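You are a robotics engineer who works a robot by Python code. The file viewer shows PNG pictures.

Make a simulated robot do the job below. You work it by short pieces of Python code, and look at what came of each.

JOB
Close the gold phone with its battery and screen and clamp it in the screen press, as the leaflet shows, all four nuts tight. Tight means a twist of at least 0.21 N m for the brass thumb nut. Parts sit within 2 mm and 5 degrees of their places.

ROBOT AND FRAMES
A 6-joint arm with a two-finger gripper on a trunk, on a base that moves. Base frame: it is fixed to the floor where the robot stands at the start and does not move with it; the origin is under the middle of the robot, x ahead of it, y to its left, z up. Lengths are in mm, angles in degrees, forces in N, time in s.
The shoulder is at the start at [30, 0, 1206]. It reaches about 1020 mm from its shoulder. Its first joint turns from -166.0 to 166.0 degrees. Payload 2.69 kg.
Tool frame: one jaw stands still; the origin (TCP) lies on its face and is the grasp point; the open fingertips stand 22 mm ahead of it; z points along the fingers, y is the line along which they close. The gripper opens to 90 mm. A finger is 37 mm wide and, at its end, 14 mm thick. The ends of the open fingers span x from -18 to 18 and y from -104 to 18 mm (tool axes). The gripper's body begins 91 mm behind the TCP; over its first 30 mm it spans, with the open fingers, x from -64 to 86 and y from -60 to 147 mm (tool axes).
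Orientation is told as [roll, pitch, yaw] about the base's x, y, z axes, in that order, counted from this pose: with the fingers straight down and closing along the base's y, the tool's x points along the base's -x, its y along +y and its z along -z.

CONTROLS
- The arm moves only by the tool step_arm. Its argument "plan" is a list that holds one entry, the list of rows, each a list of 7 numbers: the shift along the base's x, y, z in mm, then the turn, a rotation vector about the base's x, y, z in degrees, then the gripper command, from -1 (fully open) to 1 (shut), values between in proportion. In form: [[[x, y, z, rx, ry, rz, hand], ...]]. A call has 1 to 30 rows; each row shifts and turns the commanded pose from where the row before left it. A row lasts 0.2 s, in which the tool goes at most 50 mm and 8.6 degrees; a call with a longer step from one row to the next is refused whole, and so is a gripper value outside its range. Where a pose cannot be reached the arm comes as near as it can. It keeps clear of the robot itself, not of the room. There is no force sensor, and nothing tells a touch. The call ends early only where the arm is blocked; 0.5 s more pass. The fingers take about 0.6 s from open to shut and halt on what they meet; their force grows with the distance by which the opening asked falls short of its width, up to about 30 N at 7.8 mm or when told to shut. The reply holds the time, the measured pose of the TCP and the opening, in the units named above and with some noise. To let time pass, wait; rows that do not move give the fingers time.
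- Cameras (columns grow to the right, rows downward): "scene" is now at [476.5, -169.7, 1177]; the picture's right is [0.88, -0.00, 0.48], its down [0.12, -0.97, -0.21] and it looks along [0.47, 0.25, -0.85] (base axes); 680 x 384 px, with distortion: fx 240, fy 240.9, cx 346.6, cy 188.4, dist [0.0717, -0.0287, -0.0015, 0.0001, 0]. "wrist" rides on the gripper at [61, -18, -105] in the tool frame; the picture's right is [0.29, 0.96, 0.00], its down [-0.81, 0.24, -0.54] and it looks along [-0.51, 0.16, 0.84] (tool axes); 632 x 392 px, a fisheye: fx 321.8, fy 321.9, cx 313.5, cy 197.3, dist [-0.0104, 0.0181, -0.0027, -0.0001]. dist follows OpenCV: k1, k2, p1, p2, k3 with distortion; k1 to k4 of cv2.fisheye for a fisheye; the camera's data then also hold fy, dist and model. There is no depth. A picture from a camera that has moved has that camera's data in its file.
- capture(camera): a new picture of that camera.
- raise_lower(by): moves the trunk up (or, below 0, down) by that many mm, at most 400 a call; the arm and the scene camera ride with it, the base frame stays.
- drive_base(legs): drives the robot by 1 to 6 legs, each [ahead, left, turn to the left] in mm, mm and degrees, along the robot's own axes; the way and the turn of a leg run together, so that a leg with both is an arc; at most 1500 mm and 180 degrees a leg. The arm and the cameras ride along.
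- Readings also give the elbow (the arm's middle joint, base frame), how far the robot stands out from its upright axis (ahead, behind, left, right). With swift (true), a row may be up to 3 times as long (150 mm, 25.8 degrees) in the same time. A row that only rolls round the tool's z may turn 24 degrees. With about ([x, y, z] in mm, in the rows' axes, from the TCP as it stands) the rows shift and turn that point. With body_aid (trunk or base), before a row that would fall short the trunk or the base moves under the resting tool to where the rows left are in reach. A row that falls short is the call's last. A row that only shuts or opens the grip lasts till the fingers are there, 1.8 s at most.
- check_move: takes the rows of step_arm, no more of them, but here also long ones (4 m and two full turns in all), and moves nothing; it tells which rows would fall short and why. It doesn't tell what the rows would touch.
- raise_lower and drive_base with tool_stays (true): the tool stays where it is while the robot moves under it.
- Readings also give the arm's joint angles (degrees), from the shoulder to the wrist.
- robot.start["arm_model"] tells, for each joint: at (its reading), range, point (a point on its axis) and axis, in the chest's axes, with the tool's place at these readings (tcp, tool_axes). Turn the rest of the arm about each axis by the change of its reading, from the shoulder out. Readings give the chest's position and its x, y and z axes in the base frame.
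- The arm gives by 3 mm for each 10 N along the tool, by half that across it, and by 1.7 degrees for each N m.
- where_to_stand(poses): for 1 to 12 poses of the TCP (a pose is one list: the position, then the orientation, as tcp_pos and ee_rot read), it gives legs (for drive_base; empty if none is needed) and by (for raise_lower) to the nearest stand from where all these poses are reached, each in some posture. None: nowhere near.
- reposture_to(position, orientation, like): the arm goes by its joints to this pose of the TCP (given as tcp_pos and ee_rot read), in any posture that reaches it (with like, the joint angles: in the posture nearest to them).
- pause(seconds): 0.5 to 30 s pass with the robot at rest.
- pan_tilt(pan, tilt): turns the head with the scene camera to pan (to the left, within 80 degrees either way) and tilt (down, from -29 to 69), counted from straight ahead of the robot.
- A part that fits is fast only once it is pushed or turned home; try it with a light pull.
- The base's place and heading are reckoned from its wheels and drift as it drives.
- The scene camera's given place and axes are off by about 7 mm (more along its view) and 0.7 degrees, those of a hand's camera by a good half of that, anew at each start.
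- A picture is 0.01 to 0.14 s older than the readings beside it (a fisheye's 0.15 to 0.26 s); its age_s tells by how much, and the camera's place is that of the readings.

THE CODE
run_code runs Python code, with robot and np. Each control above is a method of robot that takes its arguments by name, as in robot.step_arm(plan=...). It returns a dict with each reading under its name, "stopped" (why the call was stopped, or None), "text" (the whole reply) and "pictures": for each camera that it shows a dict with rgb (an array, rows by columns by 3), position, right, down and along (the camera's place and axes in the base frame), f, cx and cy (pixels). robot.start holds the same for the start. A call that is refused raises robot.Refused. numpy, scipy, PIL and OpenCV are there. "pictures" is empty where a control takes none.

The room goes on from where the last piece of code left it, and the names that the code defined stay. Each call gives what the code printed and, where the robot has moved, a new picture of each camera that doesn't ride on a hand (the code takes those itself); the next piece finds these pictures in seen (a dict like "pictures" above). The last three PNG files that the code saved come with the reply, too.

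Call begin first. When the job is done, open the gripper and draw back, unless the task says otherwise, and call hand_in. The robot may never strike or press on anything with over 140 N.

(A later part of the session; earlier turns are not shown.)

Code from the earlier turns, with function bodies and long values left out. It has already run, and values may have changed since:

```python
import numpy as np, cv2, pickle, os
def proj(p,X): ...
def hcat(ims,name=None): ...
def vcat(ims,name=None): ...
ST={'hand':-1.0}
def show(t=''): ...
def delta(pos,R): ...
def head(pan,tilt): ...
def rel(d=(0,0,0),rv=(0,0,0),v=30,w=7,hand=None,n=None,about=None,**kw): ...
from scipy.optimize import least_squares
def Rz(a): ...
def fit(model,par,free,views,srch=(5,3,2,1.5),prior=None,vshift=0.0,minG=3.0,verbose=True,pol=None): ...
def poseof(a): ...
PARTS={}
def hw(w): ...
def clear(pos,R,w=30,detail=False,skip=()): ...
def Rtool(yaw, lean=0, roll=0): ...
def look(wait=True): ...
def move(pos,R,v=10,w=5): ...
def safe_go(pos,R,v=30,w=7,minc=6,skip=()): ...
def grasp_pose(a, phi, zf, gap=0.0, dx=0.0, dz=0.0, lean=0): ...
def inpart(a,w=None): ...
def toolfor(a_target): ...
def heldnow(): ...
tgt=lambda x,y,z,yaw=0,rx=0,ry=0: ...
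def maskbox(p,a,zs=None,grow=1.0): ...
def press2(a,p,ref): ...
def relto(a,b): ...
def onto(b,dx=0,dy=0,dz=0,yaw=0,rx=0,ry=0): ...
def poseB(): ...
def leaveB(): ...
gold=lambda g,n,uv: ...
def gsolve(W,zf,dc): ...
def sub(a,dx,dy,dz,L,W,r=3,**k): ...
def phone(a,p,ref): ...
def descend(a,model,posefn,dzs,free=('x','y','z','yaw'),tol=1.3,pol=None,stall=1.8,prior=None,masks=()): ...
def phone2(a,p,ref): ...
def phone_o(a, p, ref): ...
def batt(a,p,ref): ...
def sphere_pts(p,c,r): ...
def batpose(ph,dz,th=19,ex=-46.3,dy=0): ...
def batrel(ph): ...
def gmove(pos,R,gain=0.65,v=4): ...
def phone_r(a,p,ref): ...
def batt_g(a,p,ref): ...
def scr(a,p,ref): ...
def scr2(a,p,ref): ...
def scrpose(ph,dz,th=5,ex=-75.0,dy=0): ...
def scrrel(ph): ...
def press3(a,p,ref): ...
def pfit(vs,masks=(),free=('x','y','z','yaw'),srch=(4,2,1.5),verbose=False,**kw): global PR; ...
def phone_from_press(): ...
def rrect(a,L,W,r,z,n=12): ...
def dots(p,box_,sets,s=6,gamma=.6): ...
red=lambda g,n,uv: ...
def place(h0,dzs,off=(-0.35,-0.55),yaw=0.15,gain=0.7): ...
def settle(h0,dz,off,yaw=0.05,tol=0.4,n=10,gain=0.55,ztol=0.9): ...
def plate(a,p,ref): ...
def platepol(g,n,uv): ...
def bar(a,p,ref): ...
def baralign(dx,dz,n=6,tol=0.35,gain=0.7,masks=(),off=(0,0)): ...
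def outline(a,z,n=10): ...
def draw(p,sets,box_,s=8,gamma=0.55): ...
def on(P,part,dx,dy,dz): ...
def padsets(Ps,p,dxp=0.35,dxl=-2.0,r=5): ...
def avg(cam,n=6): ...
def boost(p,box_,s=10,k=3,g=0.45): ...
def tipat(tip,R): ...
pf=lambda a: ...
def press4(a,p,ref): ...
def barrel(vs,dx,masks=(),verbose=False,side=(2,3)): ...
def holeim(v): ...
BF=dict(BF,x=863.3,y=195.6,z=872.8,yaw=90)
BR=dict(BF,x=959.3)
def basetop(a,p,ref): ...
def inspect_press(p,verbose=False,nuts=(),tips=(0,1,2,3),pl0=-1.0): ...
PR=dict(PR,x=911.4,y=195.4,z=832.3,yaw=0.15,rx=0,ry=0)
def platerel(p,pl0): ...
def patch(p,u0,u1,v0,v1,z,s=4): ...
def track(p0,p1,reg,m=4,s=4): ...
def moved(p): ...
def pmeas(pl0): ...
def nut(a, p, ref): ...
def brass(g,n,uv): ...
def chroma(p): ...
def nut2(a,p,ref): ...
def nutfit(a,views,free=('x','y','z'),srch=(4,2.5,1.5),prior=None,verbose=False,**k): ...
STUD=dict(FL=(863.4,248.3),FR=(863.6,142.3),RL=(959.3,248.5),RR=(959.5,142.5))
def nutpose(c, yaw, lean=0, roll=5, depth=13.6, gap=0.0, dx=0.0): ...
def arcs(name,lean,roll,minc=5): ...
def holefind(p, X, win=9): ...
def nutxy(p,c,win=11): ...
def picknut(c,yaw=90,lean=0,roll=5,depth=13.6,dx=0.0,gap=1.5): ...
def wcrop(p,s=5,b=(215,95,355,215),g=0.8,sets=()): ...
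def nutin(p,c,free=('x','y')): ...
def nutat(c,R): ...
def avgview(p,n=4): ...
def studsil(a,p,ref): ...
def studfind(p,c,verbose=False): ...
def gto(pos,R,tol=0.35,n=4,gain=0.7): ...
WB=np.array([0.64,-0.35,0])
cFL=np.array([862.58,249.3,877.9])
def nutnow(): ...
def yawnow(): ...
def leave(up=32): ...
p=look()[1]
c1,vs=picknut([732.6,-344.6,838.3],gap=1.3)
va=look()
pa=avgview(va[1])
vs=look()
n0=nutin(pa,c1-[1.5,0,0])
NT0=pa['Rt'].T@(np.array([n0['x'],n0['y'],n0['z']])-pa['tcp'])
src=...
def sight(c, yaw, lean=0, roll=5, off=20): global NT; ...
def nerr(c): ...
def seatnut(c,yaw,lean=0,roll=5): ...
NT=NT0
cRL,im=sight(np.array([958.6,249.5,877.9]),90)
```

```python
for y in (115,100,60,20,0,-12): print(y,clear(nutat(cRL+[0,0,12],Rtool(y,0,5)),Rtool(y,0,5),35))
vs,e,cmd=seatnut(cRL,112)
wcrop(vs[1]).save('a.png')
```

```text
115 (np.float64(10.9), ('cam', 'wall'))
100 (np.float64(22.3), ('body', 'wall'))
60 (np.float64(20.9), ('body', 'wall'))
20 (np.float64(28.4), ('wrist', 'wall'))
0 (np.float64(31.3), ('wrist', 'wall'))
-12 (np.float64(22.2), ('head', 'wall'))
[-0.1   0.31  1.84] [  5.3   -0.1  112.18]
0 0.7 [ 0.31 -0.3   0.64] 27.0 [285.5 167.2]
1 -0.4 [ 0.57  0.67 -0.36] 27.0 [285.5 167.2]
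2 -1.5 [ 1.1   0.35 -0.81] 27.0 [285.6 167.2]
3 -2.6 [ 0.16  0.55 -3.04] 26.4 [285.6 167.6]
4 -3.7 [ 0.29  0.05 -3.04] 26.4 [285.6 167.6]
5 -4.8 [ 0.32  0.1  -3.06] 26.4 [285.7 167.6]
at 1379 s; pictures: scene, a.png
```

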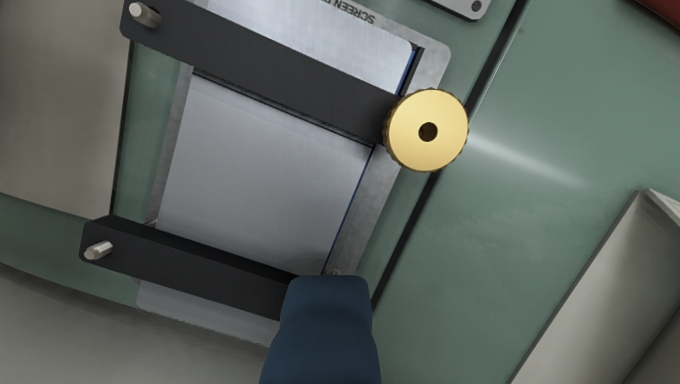

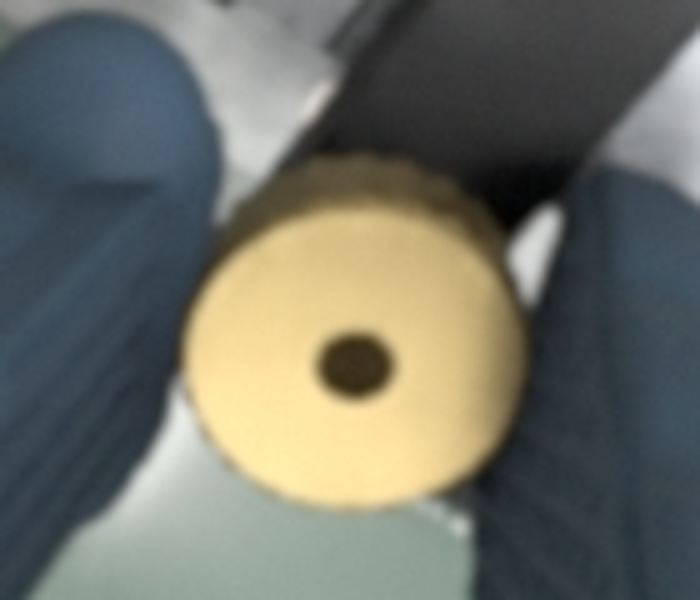

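```python
src='''
NS={}   # per nut: stud tip c, sink z (nut bottom against the tip), turned angle
def axis(c): return np.array([c[0],c[1],ST['pos'][2]])-ST['pos']
def turn(name,deg,w=8,dz=None):
    s=NS[name]; rel([0,0,-deg/360 if dz is None else dz],[0,0,-deg],w=w,about=axis(s['c'])); s['ang']+=deg
def top(name): s=NS[name]; return s['c']+[0,0,15.3+s['z']]
def unhand(name,ow=35):
    rel(hand=hw(ow),n=3); rel(Rz(yawnow())@[0,2.5,2.0],n=1)
def swing(name,yaw):
    rel([0,0,0],[0,0,yaw-yawnow()],w=8,about=axis(NS[name]['c']))
def regrip(name,yaw,grip=22,gap=-0.5,n=2):
    global NT
    s=NS[name]; pos,R=nutpose(top(name),yaw,s['lean'],s['roll'],s['depth'],gap,s.get('dx',0))
    look(); d,rv=delta(pos,R); rel(d,rv,v=4)
    vs=gto(pos,R,tol=0.55,n=n)
    err=ST['pos']-pos
    rel(hand=hw(29.5),n=2); rel(hand=hw(grip),n=3); vs=look(); NT=ST['R'].T@(top(name)-ST['pos']); return vs,err
def stroke(name,y0,y1,grip=22,press=0.0,log=True):
    s=NS[name]; swing(name,y0); va,err=regrip(name,y0,grip); w0=ST['w']
    if press: rel([0,0,-press],n=1)
    turn(name,y0-y1); vb=look(); z=nerr(s['c'])[2]; dz=z-s['z']; s['z']-=(y0-y1)/360*s.get('pitch',1.0)
    if log: print(name,'ang',s['ang'],'err',err.round(1),'w',w0,ST['w'],'dz %.2f'%dz,'z %.2f'%s['z'],'yaw',ST['rpy'].round(1))
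    return va,vb
'''
open('/workdir/runs/start0/lib13.py','a').write(src); exec(src)
NS['FL']=dict(c=cFL,z=-3.9,ang=250,lean=0,roll=5,depth=13.6)
NS['RL']=dict(c=cRL,z=-3.05,ang=0,lean=0,roll=5,depth=13.6)
for i in range(2):
    turn('RL',62); vs=look(); print(nerr(cRL),ST['w'],ST['rpy'])
rel([0,0,3.5],n=2); vs=look(); print('pull',nerr(cRL),ST['w'],holefind(vs[1],nutnow(),10).round(1))
rel([0,0,-1.8],n=2); vs=look(); print('back',nerr(cRL))
wcrop(vs[1]).save('a.png')
```

```text
[-0.   -0.04 -3.32] 26.4 [ 4.8   0.3  50.48]
[ 0.12 -0.06 -3.08] 26.4 [  4.9   -0.1  -11.72]
pull [-0.    0.11 -3.1 ] 26.4 [285.9 168.2]
back [-0.    0.11 -3.1 ]
at 1385 s; pictures: scene, a.png
```

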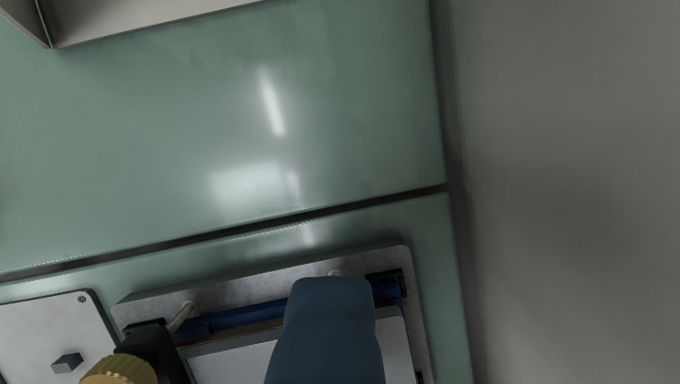

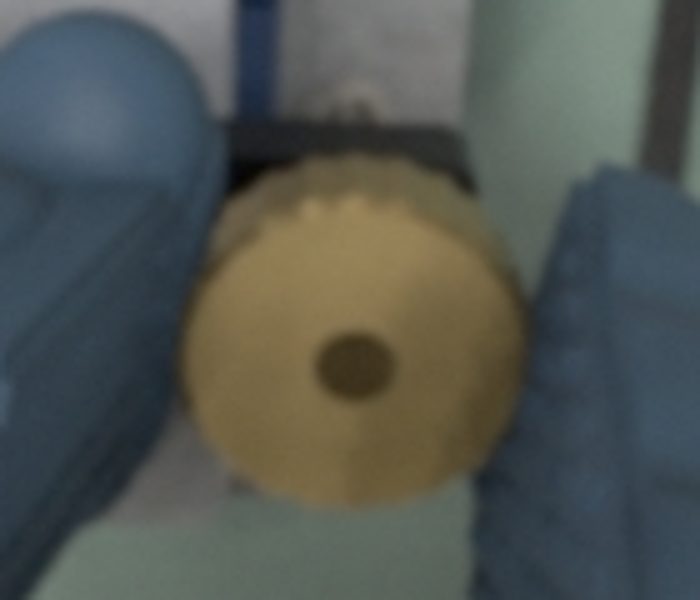

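```python
NS['RL']['z']=-3.35
ims=[]
for i in range(2):
    unhand('RL'); va,vb=stroke('RL',112,-12); ims+= [wcrop(va[1],s=3),wcrop(vb[1],s=3)]
hcat(ims,'a.png')
```

```text
RL ang 248 err [-0.2 -0.1  0.1] w 26.7 26.6 dz -0.22 z -3.69 yaw [  4.9   0.1 -11.8]
RL ang 372 err [ 0.2 -0.5  0.3] w 26.8 26.1 dz 0.03 z -4.04 yaw [  4.4   0.3 -12.1]
at 1410 s; pictures: scene, a.png
```

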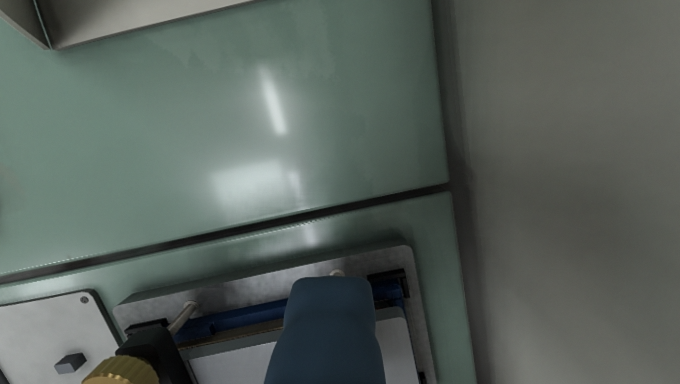

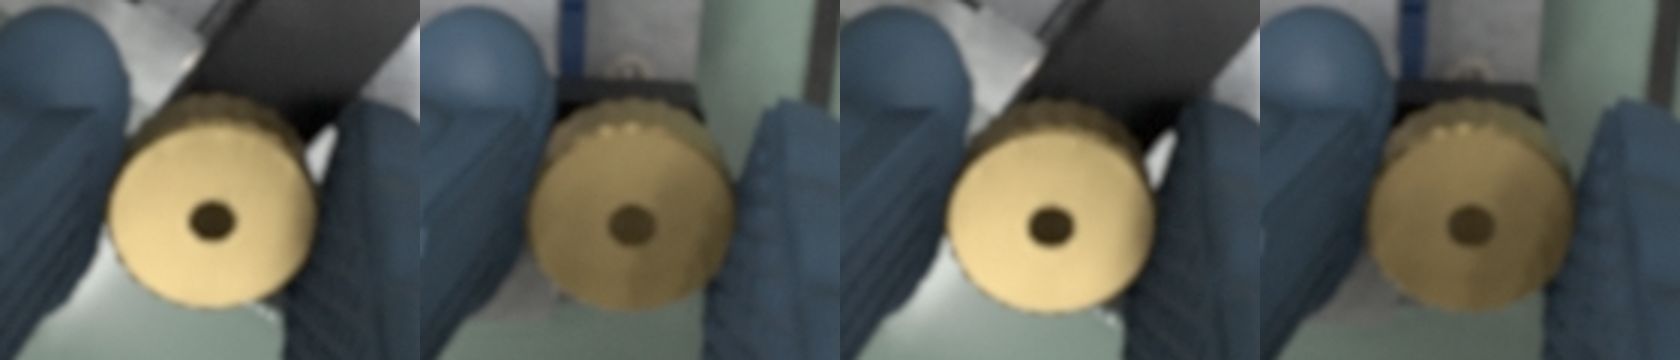

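```python
vs=look(); print('now',nerr(cRL),holefind(vs[1],nutnow(),10).round(1))
rel([0,0,3.0],n=2); vs=look(); print('pull',nerr(cRL),ST['w'],holefind(vs[1],nutnow(),10).round(1))
rel([0,0,-3.0],n=2); vs=look(); print('back',nerr(cRL))
unhand('RL'); rel([0,0,35],v=8); rel(hand=hw(6),n=2)
safe_go([911,284,925],Rtool(0)); head(0,30); safe_go([911,284,868],Rtool(0),v=10,minc=4)
pS=avgview(look()[0],5)
boost(pS,(140,200,540,384),4,k=1,g=0.6).save('a.png')
```

```text
now [-0.52  0.35 -3.66] [285.3 170.3]
pull [-0.67  0.38 -3.21] 26.4 [285.3 170.2]
back [-0.75  0.3  -3.69]
at 1420 s; pictures: scene, a.png
```

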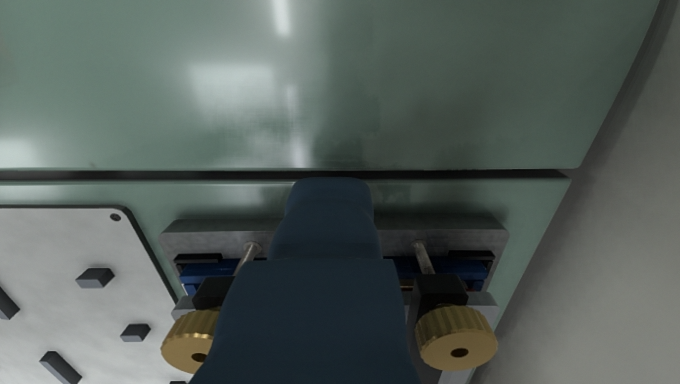

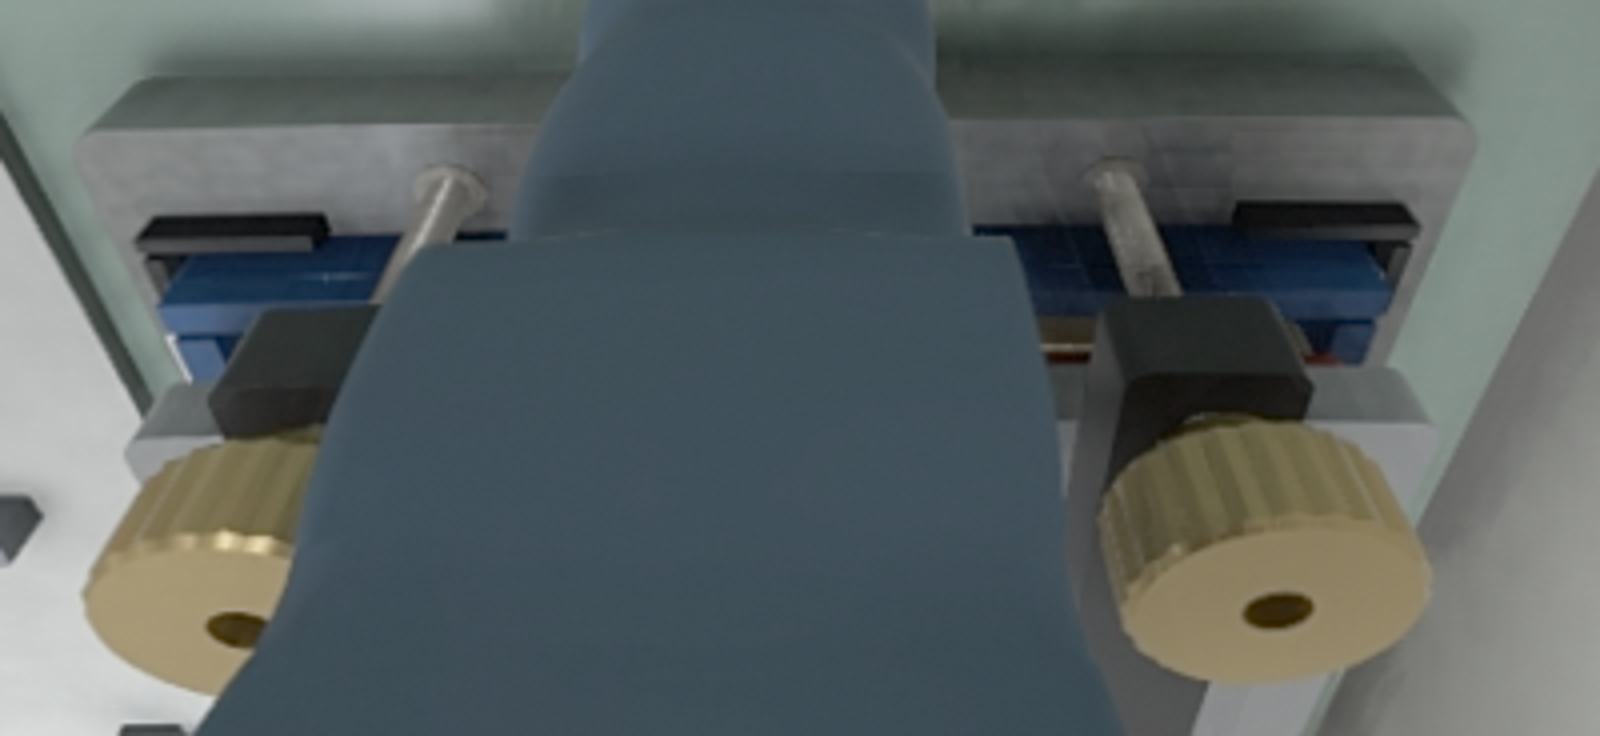

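```python
src='''
SIDX=dict(FL=(-1,1),FR=(-1,-1),RL=(1,1),RR=(1,-1))
def heights(p,names,verbose=False,side=(0,2),zt=56.8):
    q=p
    for m in (BF,BR,PARTS['plate']): q=maskbox(q,m,grow=1)
    for k in SIDX: q=maskbox(q,dict(x=STUD[k][0],y=STUD[k][1],z=890,yaw=0,L=28,W=28,h=15))
    P=fit(press3,dict(PR,use='sb',top=True,studs=side,s0=3,s1=28,sh=-50),['x','y','z','yaw','rx','ry'],[q],srch=(5,3,2,1.5),prior=dict(z=1,rx=.4,ry=.4,yaw=.3),verbose=verbose)
    c,R=poseof(P); out={}
    for k in names:
        sx,sy=SIDX[k]; b=c+R@[48*sx,53*sy,0]; uv=holefind(p,b+R@[0,0,zt],10)
        s=least_squares(lambda z:proj(p,b+R@[0,0,z[0]])[0]-uv,[zt]); out[k]=(round(s.x[0]-45.6-15.3,2),np.round(s.fun,1).tolist())
    return P,out
'''
open('/workdir/runs/start0/lib13.py','a').write(src); exec(src)
P,o=heights(pS,['RL'],True); print(o)
safe_go([911,284,925],Rtool(0),v=15); safe_go([815,284,925],Rtool(0),v=20); safe_go([815,284,868],Rtool(0),v=10,minc=4)
pS2=avgview(look()[0],5); P2,o=heights(pS2,['FL'],True); print(o)
hcat([boost(pS,(400,260,520,384),6,k=1,g=0.6),boost(pS2,(400,260,520,384),6,k=1,g=0.6)],'a.png')
```

```text
{'x': 912.62, 'y': 192.97, 'z': 832.31, 'yaw': 0.2, 'rx': -1.72, 'ry': -0.02} n [39] med 0.19 in 0.92 
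{'RL': (np.float64(-2.9), [2.0, -0.8])}
{'x': 911.71, 'y': 195.42, 'z': 832.68, 'yaw': 0.1, 'rx': 0.02, 'ry': -0.05} n [51] med 0.19 in 0.98 
{'FL': (np.float64(-4.3), [0.3, -0.1])}
at 1425 s; pictures: scene, a.png
```

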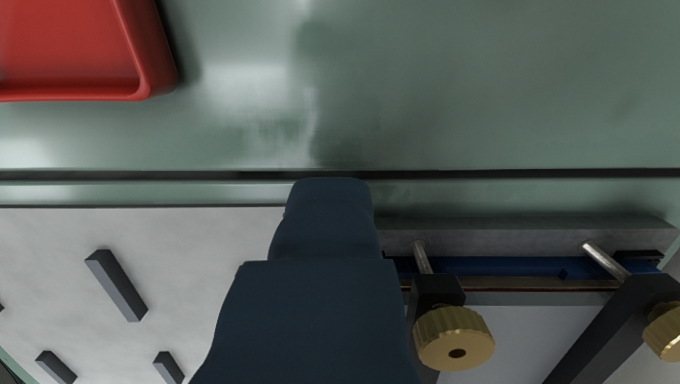

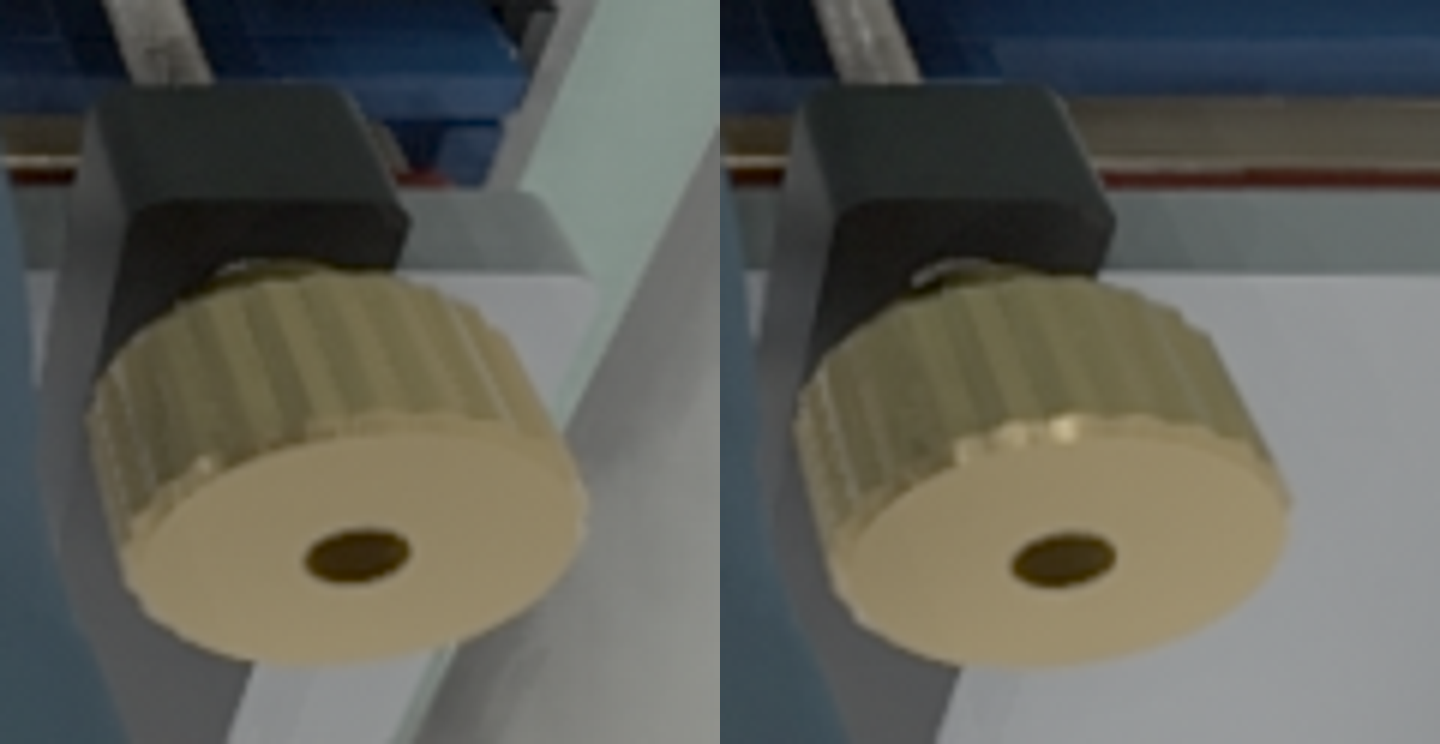

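```python
NS['RL']['z']=-4.1
safe_go([815,284,935],Rtool(0),v=15); head(0,18); safe_go([730,220,935],Rtool(45)); safe_go([690,-100,925],Rtool(90)); safe_go([725,-370,900],Rtool(90))
print(arcs('FR',-6,5),arcs('FR',-7,5,7))
def grabnut(c,**k):
    global NT
    c,vs=picknut(c,gap=1.3,**k)
    rel(hand=hw(30),n=3); rel(hand=hw(26),n=3); rel(hand=hw(22),n=4); show()
    va=look(); pa=avgview(va[1]); rel([0,0,10],v=3); rel([0,0,25],v=10); vs=look(); show()
    n0=nutin(pa,c-[1.3,0,0]); NT=pa['Rt'].T@(np.array([n0['x'],n0['y'],n0['z']])-pa['tcp']); print(NT)
    hcat([wcrop(pa,sets=[(nut(n0,pa,n0)[0],(0,255,0))]),wcrop(vs[1])],'a.png')
grabnut([756.6,-389.6,838.3],lean=-7,depth=13.3)
```

```text
[(-95, -30)] [(-100, -35)]
nut [ 757.4 -390.4  838.3] err [-0.6 -0.5  0.6]
 pos [ 741.24 -390.73  847.19] rpy [ 5.2  -7.   90.28] w 27.1 q [43.3, 52.5, 0.0, 73.2, 1.7, 62.7, -134.8] t 1447.1
 pos [ 742.38 -390.5   881.71] rpy [ 5.2  -7.1  90.18] w 27.1 q [43.3, 49.8, 0.0, 72.6, 1.7, 66.0, -134.7] t 1449.8
{'x': 754.59, 'y': -389.66} n [41, 20] med 0.30 in 0.70 
[ -0.05 -13.31   7.77]
at 1450 s; pictures: scene, a.png
```

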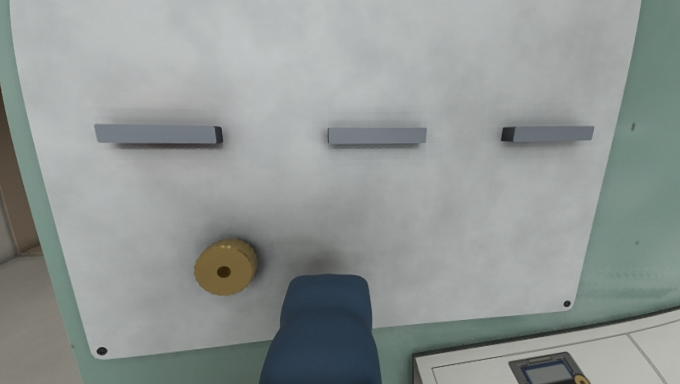

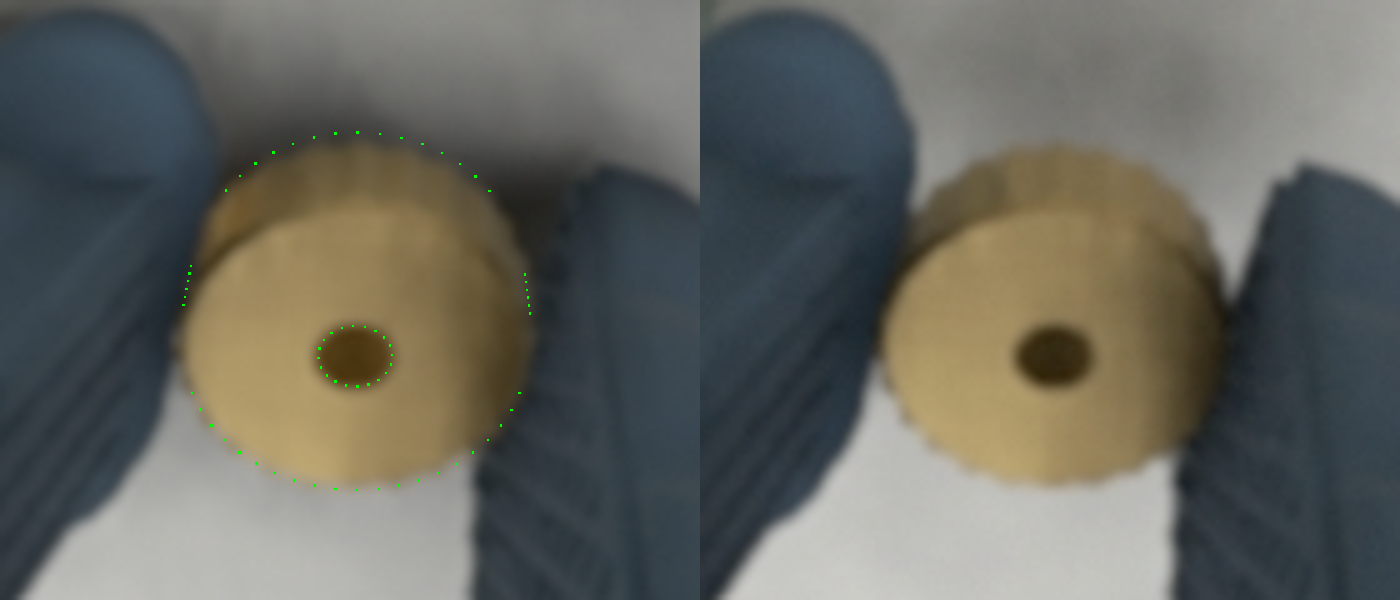

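```python
src='''
def sight2(c,yaw,lean,roll=5,h=26,off=0):
    global NT
    R=Rtool(yaw,lean,roll); X=Rz(yaw)@[-1,0,0]
    safe_go(nutat(c+[0,0,15.3+h]-X*off,R),R,v=8,minc=4)
    S=[]; T=[]
    for i in range(2):
        p=avgview(look()[1],3); s=studfind(p,c,True); S.append([s['x'],s['y'],c[2]])
        n=nutin(p,ST['pos']+ST['R']@NT); T.append(p['Rt'].T@(np.array([n['x'],n['y'],n['z']])-p['tcp']))
    b=Rz(yaw)@WB; NT=np.mean(T,0)-R.T@b; cs=np.mean(S,0)-b
    print('stud',cs.round(2),'NT',NT.round(2))
    return cs,wcrop(p,b=(225,60,365,215),sets=[(studsil(s,p,s)[0],(0,255,0)),(nut(n,p,n)[0],(0,255,0))])
'''
open('/workdir/runs/start0/lib13.py','a').write(src); exec(src)
cFR=np.array([862.75,143.3,877.9])
safe_go([700,-300,925],Rtool(90,-7,5),v=20); safe_go([690,-50,935],Rtool(45,-7,5)); safe_go([730,190,940],Rtool(-60,-7,5)); 
R=Rtool(-60,-7,5); pos=nutat(cFR+[0,0,15.3+26],R); print(pos,clear(pos,R,28,detail=True))
safe_go(pos+[0,40,5],R,v=20)
cs,im=sight2(cFR,-60,-7); im.save('a.png')
```

```text
[873.08 150.57 928.03] {('mov', 'leaf'): 19, ('body', 'leaf'): 27}
{'x': 862.21, 'y': 143.47, 'r': 3.27} n [32] med 0.19 in 0.88 
{'x': 862.89, 'y': 144.35} n [38, 20] med 0.39 in 0.71 
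{'x': 862.05, 'y': 143.43, 'r': 3.32} n [32] med 0.21 in 0.88 
{'x': 862.94, 'y': 144.44} n [38, 20] med 0.36 in 0.69 
stud [862.11 144.18 877.9 ] NT [  0.55 -13.04   7.72]
at 1462 s; pictures: scene, a.png
```

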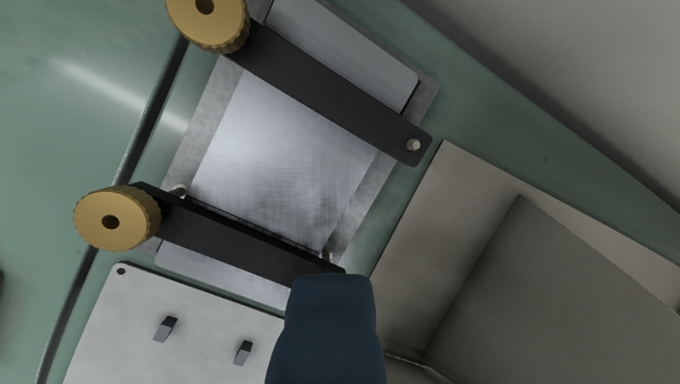

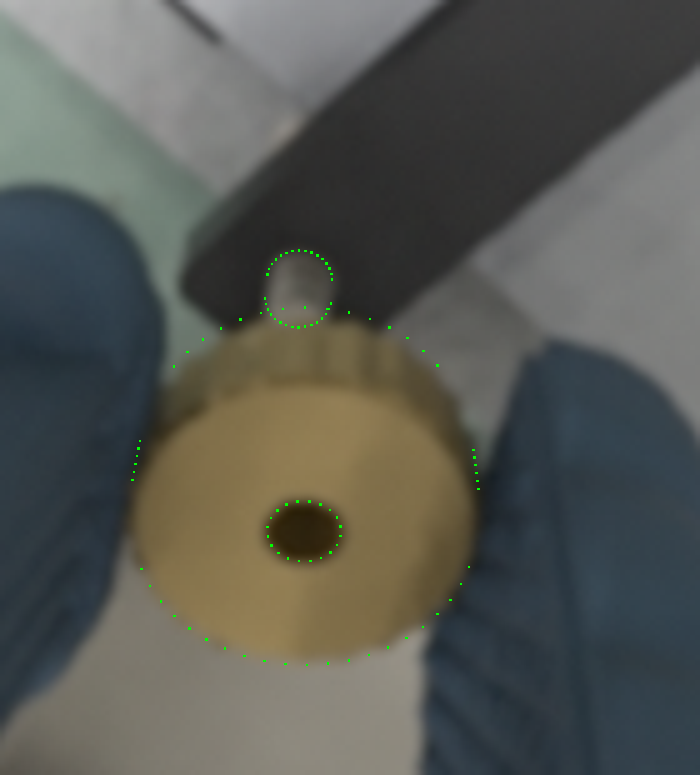

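```python
cFR=np.array([862.55,143.5,877.9])
for y in (-30,-35,-65,-95,-100): print(y,clear(nutat(cFR+[0,0,12],Rtool(y,-7,5)),Rtool(y,-7,5),35),clear(nutat(cFR+[0,0,14],Rtool(y,-7,5))+Rz(y)@[0,2.5,0],Rtool(y,-7,5),35))
vs,e,cmd=seatnut(cFR,-36,-7)
wcrop(vs[1]).save('a.png')
```

```text
-30 (np.float64(5.2), ('mov', 'leaf')) (np.float64(7.2), ('mov', 'leaf'))
-35 (np.float64(6.7), ('mov', 'leaf')) (np.float64(8.6), ('mov', 'leaf'))
-65 (np.float64(18.4), ('mov', 'leaf')) (np.float64(19.4), ('mov', 'leaf'))
-95 (np.float64(12.6), ('body', 'leaf')) (np.float64(12.2), ('body', 'leaf'))
-100 (np.float64(8.4), ('head', 'leaf')) (np.float64(8.0), ('head', 'leaf'))
[-0.77 -0.64  1.61] [  4.8   -6.8  -36.02]
0 0.5 [-0.54 -0.91  0.54] 27.1 [285.5 166.1]
1 -0.6 [ 0.21 -0.73 -0.04] 27.1 [285.5 166.1]
2 -1.7 [ 0.19 -0.32 -0.34] 27.1 [285.5 166.1]
3 -2.8 [ 0.63 -0.07 -2.43] 26.8 [285.5 165.9]
4 -3.9 [ 0.48 -0.16 -2.31] 26.8 [285.6 165.9]
5 -5.0 [ 0.42 -0.12 -2.31] 26.8 [285.6 165.9]
at 1473 s; pictures: scene, a.png
```

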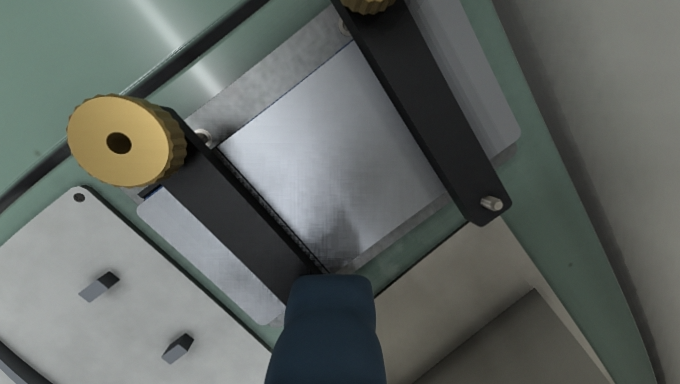

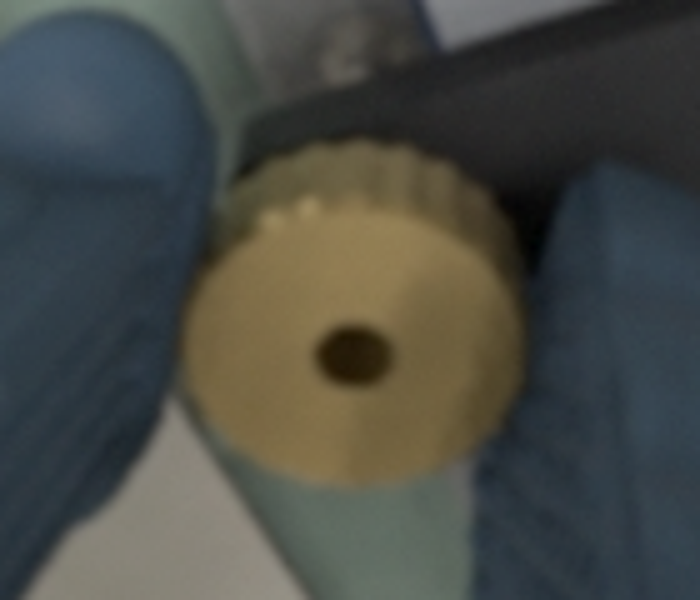

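```python
cFR=cFR+[0.4,-0.1,0]
NS['FR']=dict(c=cFR,z=-2.6,ang=0,lean=-7,roll=5,depth=13.0)
rel([0,0,0.7],n=1)
turn('FR',62,w=6); vs=look(); print(nerr(cFR),ST['w'],ST['rpy'])
rel([0,0,4.0],n=2); vs=look(); print('pull',nerr(cFR),ST['w'],holefind(vs[1],nutnow(),10).round(1))
rel([0,0,-2.2],n=2); vs=look(); print('back',nerr(cFR))
wcrop(vs[1]).save('a.png')
```

```text
[-0.07 -0.27 -2.39] 26.8 [  5.    -7.   -98.02]
pull [-0.08 -0.22 -2.25] 26.8 [285.5 165.7]
back [-0.04 -0.02 -2.28]
at 1478 s; pictures: scene, a.png
```

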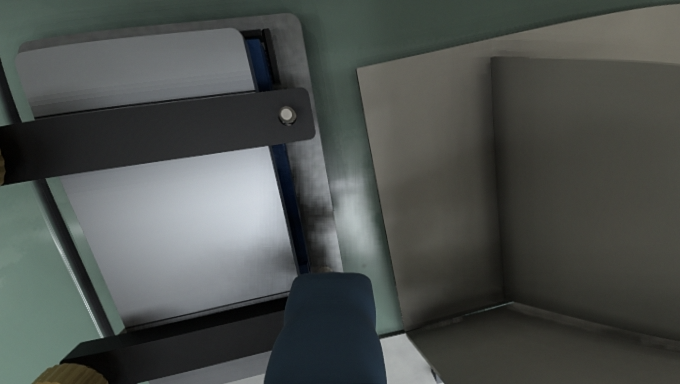

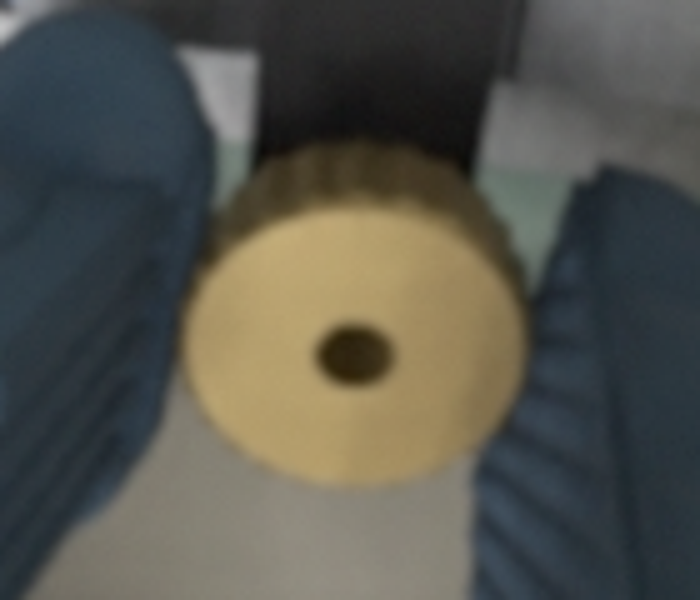

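```python
NS['FR']['z']=-2.9; NS['FR']['depth']=13.2
ims=[]
for i in range(5):
    unhand('FR'); va,vb=stroke('FR',-36,-98); ims.append(vcat([wcrop(va[1],s=2.4),wcrop(vb[1],s=2.4)]))
hcat(ims,'a.png')
```

```text
FR ang 124 err [-0.2  0.2 -0.3] w 26.6 26.6 dz 0.09 z -3.07 yaw [  5.   -6.9 -97.9]
FR ang 186 err [ 0.1 -0.4 -0.2] w 26.5 26.5 dz 0.12 z -3.24 yaw [  5.   -6.9 -97.9]
FR ang 248 err [-0.1  0.   0.1] w 26.6 26.6 dz 0.40 z -3.42 yaw [  4.7  -6.6 -97.9]
FR ang 310 err [ 0.4 -0.4 -0.6] w 26.3 26.3 dz -0.43 z -3.59 yaw [  4.8  -7.2 -98. ]
FR ang 372 err [ 0.2 -0.   0.3] w 26.3 26.3 dz 0.22 z -3.76 yaw [  5.2  -7.1 -98.3]
at 1530 s; pictures: scene, a.png
```

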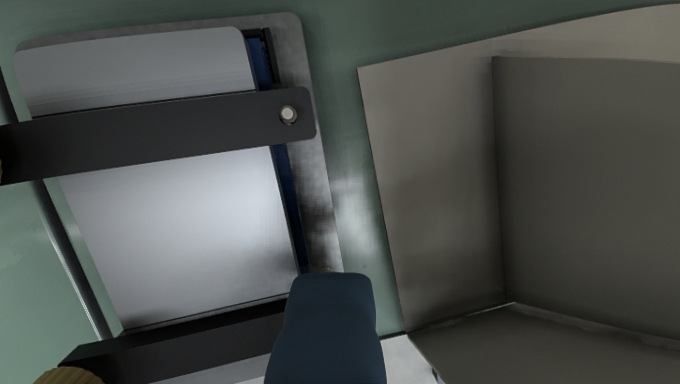

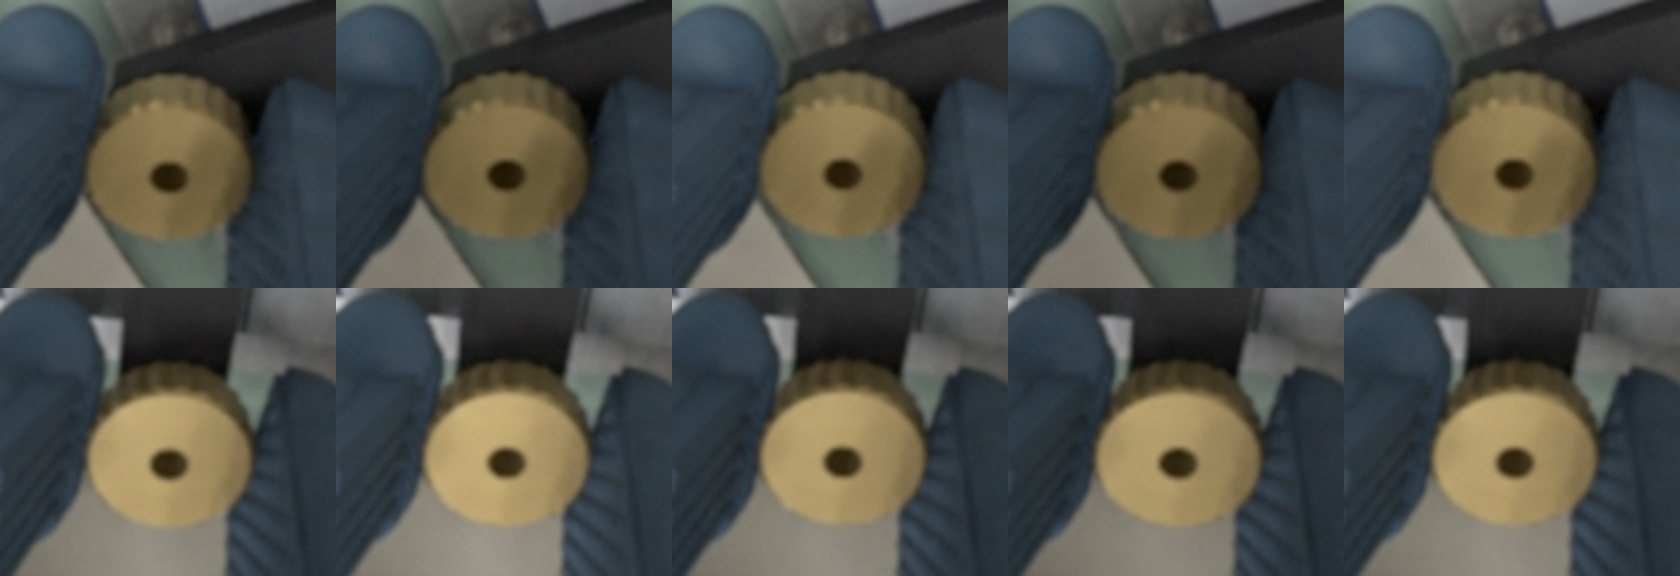

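```python
unhand('FR'); rel([0,0,30],v=8); rel([0,45,15],v=15)
cRR=np.array([959.0,143.4,877.9])
for lean in (7,10,13,16,20):
    for roll in (4,5,7):
        for dx in (0,4):
            ys=np.arange(60,116,2.5); cl=[]
            for y in ys:
                pos,R=nutpose(cRR+[0,0,12],y,lean,roll,13,-0.5,dx); cl.append(min(clear(pos,R,28)[0],clear(pos+Rz(y)@[0,2.5,2],R,35)[0]))
            cl=np.array(cl); out=[]
            for n in (6,8,12):
                m=np.array([cl[i:i+n+1].min() for i in range(len(ys)-n)]); i=m.argmax(); out.append((float(ys[i]),float(ys[i+n]),float(m[i])))
            print(lean,roll,dx,out)
```

```text
7 4 0 [(80.0, 95.0, 4.7), (77.5, 97.5, 1.1), (72.5, 102.5, -1.8)]
7 4 4 [(80.0, 95.0, 5.6), (77.5, 97.5, 3.3), (70.0, 100.0, -1.3)]
7 5 0 [(80.0, 95.0, 5.3), (75.0, 95.0, 2.1), (70.0, 100.0, -1.5)]
7 5 4 [(80.0, 95.0, 8.1), (77.5, 97.5, 5.3), (72.5, 102.5, -0.8)]
7 7 0 [(77.5, 92.5, 8.3), (75.0, 95.0, 5.6), (67.5, 97.5, -0.5)]
7 7 4 [(80.0, 95.0, 8.7), (75.0, 95.0, 6.3), (70.0, 100.0, 1.7)]
10 4 0 [(80.0, 95.0, 5.1), (77.5, 97.5, 2.9), (70.0, 100.0, -1.3)]
10 4 4 [(82.5, 97.5, 8.1), (80.0, 100.0, 4.9), (72.5, 102.5, 0.1)]
10 5 0 [(80.0, 95.0, 7.5), (77.5, 97.5, 5.2), (72.5, 102.5, -0.9)]
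10 5 4 [(82.5, 97.5, 9.2), (77.5, 97.5, 6.4), (72.5, 102.5, 1.1)]
10 7 0 [(80.0, 95.0, 7.2), (77.5, 97.5, 5.5), (70.0, 100.0, 0.6)]
10 7 4 [(82.5, 97.5, 8.5), (80.0, 100.0, 5.8), (72.5, 102.5, 1.0)]
13 4 0 [(82.5, 97.5, 7.7), (80.0, 100.0, 4.8), (72.5, 102.5, 0.4)]
13 4 4 [(85.0, 100.0, 8.8), (80.0, 100.0, 6.7), (65.0, 95.0, 2.1)]
13 5 0 [(82.5, 97.5, 9.3), (77.5, 97.5, 6.3), (72.5, 102.5, 1.3)]
13 5 4 [(82.5, 97.5, 10.9), (80.0, 100.0, 9.1), (72.5, 102.5, 4.0)]
13 7 0 [(82.5, 97.5, 7.3), (80.0, 100.0, 4.9), (75.0, 105.0, -1.2)]
13 7 4 [(85.0, 100.0, 9.5), (82.5, 102.5, 5.9), (75.0, 105.0, -0.4)]
16 4 0 [(85.0, 100.0, 8.8), (80.0, 100.0, 7.2), (72.5, 102.5, 4.7)]
16 4 4 [(85.0, 100.0, 11.4), (80.0, 100.0, 10.0), (72.5, 102.5, 5.8)]
16 5 0 [(82.5, 97.5, 10.8), (80.0, 100.0, 9.2), (72.5, 102.5, 2.8)]
16 5 4 [(85.0, 100.0, 13.2), (80.0, 100.0, 10.7), (75.0, 105.0, 4.7)]
16 7 0 [(85.0, 100.0, 8.8), (82.5, 102.5, 5.7), (77.5, 107.5, -1.6)]
16 7 4 [(87.5, 102.5, 10.2), (85.0, 105.0, 6.1), (77.5, 107.5, -0.9)]
20 4 0 [(82.5, 97.5, 16.4), (80.0, 100.0, 12.9), (75.0, 105.0, 5.7)]
20 4 4 [(85.0, 100.0, 18.2), (82.5, 102.5, 14.0), (77.5, 107.5, 5.8)]
20 5 0 [(85.0, 100.0, 14.7), (82.5, 102.5, 10.7), (77.5, 107.5, 2.5)]
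20 5 4 [(85.0, 100.0, 15.8), (82.5, 102.5, 11.8), (77.5, 107.5, 4.0)]
20 7 0 [(87.5, 102.5, 10.9), (85.0, 105.0, 7.3), (80.0, 110.0, -0.1)]
20 7 4 [(90.0, 105.0, 11.8), (87.5, 107.5, 7.7), (82.5, 112.5, 0.1)]
at 1534 s; pictures: scene
```

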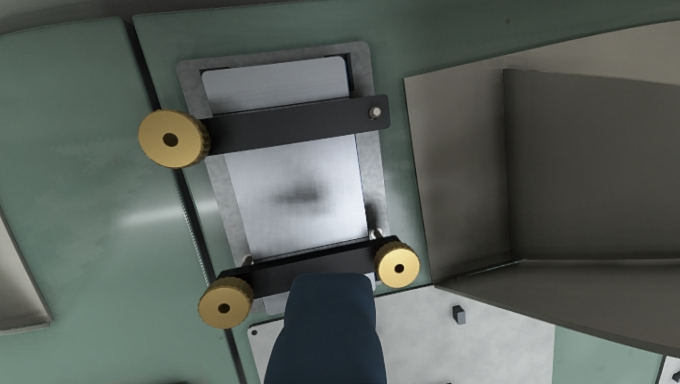

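```python
safe_go([800,215,940],Rtool(-60)); safe_go([720,190,940],Rtool(0)); safe_go([690,-100,925],Rtool(90)); safe_go([715,-420,900],Rtool(90))
grabnut([734.5,-439.2,838.3],lean=10,depth=12.8,dx=1.5)
```

```text
nut [ 733.8 -438.8  838.3] err [-0.1 -0.6  0.7]
 pos [ 718.94 -435.78  847.99] rpy [ 5.3   9.7  89.98] w 26.5 q [43.2, 48.3, 0.0, 82.0, -14.5, 47.6, -123.2] t 1556.4
 pos [ 720.63 -435.29  882.2 ] rpy [ 5.3   9.7  89.98] w 26.5 q [43.1, 45.5, 0.0, 81.4, -13.8, 50.9, -124.1] t 1559.1
{'x': 731.8, 'y': -439.33} n [42, 17] med 0.54 in 0.66 
[  1.67 -13.3    8.77]
at 1559 s; pictures: scene, a.png
```

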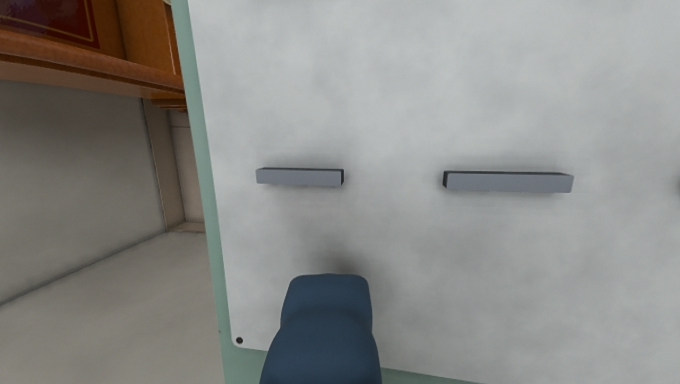

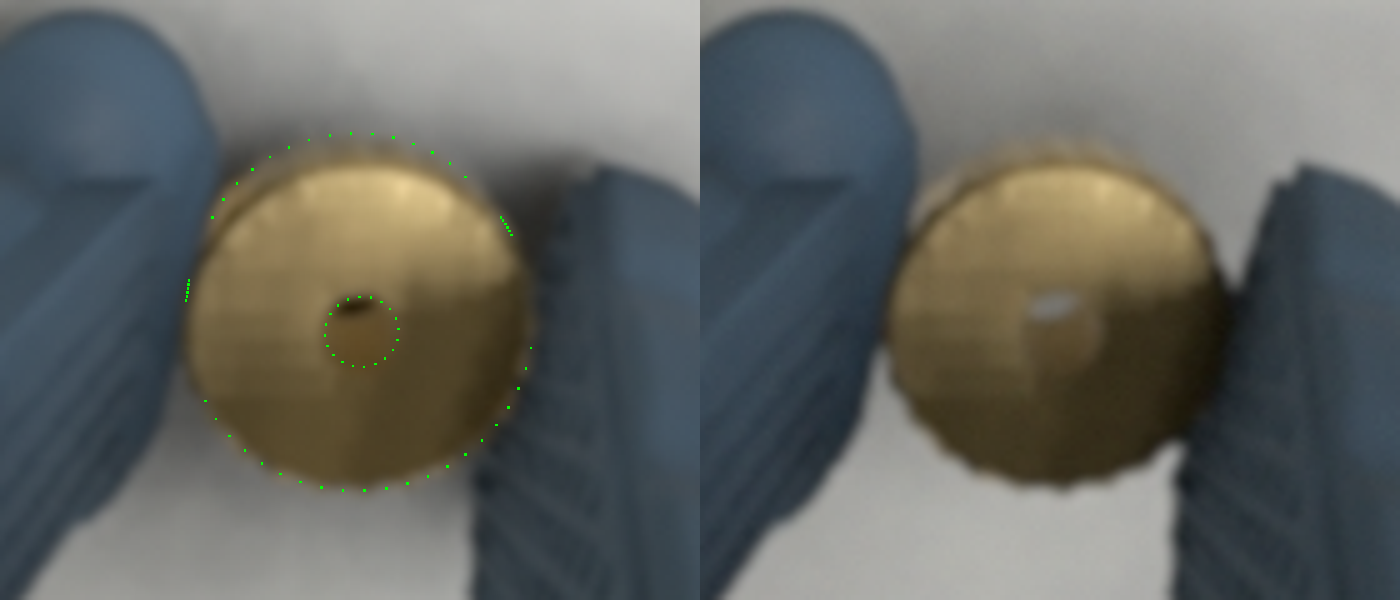

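```python
R=Rtool(90,10,5)
safe_go([700,-300,915],R,v=15); safe_go([690,-50,925],R,v=20); safe_go([730,205,935],R,v=20); show()
safe_go([940,215,935],R,v=20); safe_go([945,195,918],R,v=10)
for h,off in((15,20),(3,20),(5,0),(-3,0)):
    print(h,off,[clear(nutat(cRR+[0,0,15.3+h]-Rz(y)@[-1,0,0]*off,Rtool(y,10,5)),Rtool(y,10,5),27) for y in (82,90,96)])
cs,im=sight(cRR,90,10); im.save('a.png')
```

```text
pos [729.98 206.54 934.69] rpy [ 4.9  10.3  89.88] w 26.5 q [-23.1, 26.8, 0.0, 107.0, -9.2, 55.0, -60.5] t 1568.3
15 20 [(np.float64(8.6), ('cam', 'leaf')), (np.float64(13.2), ('cam', 'leaf')), (np.float64(17.3), ('cam', 'leaf'))]
3 20 [(np.float64(13.9), ('cam', 'leaf')), (np.float64(18.3), ('cam', 'leaf')), (np.float64(22.0), ('cam', 'leaf'))]
5 0 [(np.float64(8.5), ('cam', 'leaf')), (np.float64(15.8), ('cam', 'leaf')), (np.float64(9.4), ('head', 'leaf'))]
-3 0 [(np.float64(12.3), ('cam', 'leaf')), (np.float64(18.5), ('head', 'leaf')), (np.float64(9.4), ('head', 'leaf'))]
{'x': 958.76, 'y': 144.4, 'r': 2.17} n [30] med 0.20 in 0.97 
{'x': 959.33, 'y': 165.21} n [41, 20] med 0.43 in 0.66 
{'x': 958.71, 'y': 144.39, 'r': 2.2} n [32] med 0.24 in 0.97 
{'x': 959.3, 'y': 165.2} n [41, 20] med 0.46 in 0.62 
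stud [958.39 143.76 877.9 ] NT [  1.72 -12.8    8.82]
at 1574 s; pictures: scene, a.png
```

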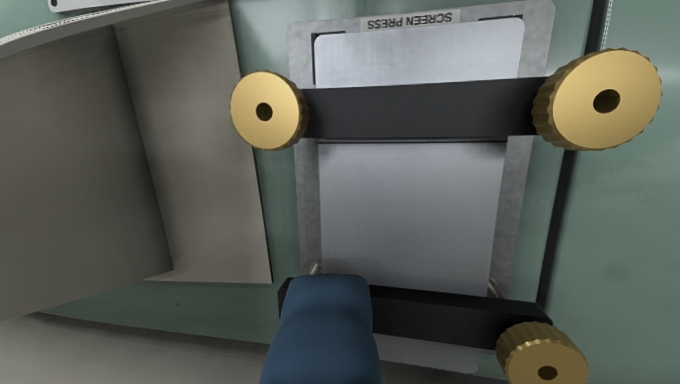

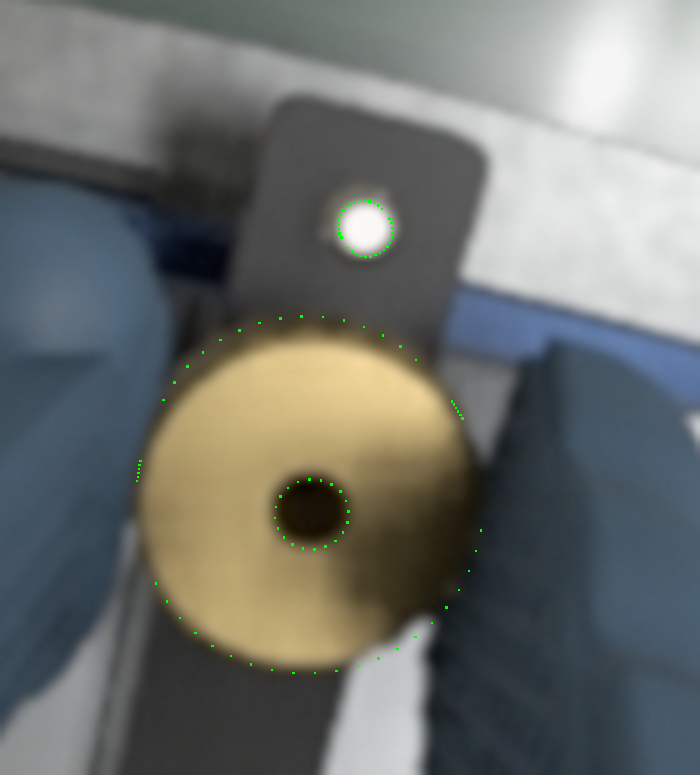

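```python
cRR=np.array([958.75,143.4,877.9])
vs,e,cmd=seatnut(cRR,96,10)
wcrop(vs[1]).save('a.png')
```

```text
[-0.32  0.04  1.74] [ 5.    9.7  95.68]
0 0.6 [ 0.11 -0.33  1.26] 26.5 [289.  161.9]
1 -0.5 [-0.65 -0.3  -0.7 ] 26.5 [288.7 161.9]
2 -1.6 [-0.38  0.26 -1.07] 26.5 [288.6 162. ]
3 -2.7 [-0.29 -0.02 -2.42] 26.5 [289.2 161.9]
4 -3.8 [-0.37 -0.03 -2.47] 26.5 [288.8 161.9]
5 -4.9 [-0.23  0.17 -2.41] 26.5 [288.7 162. ]
at 1586 s; pictures: scene, a.png
```

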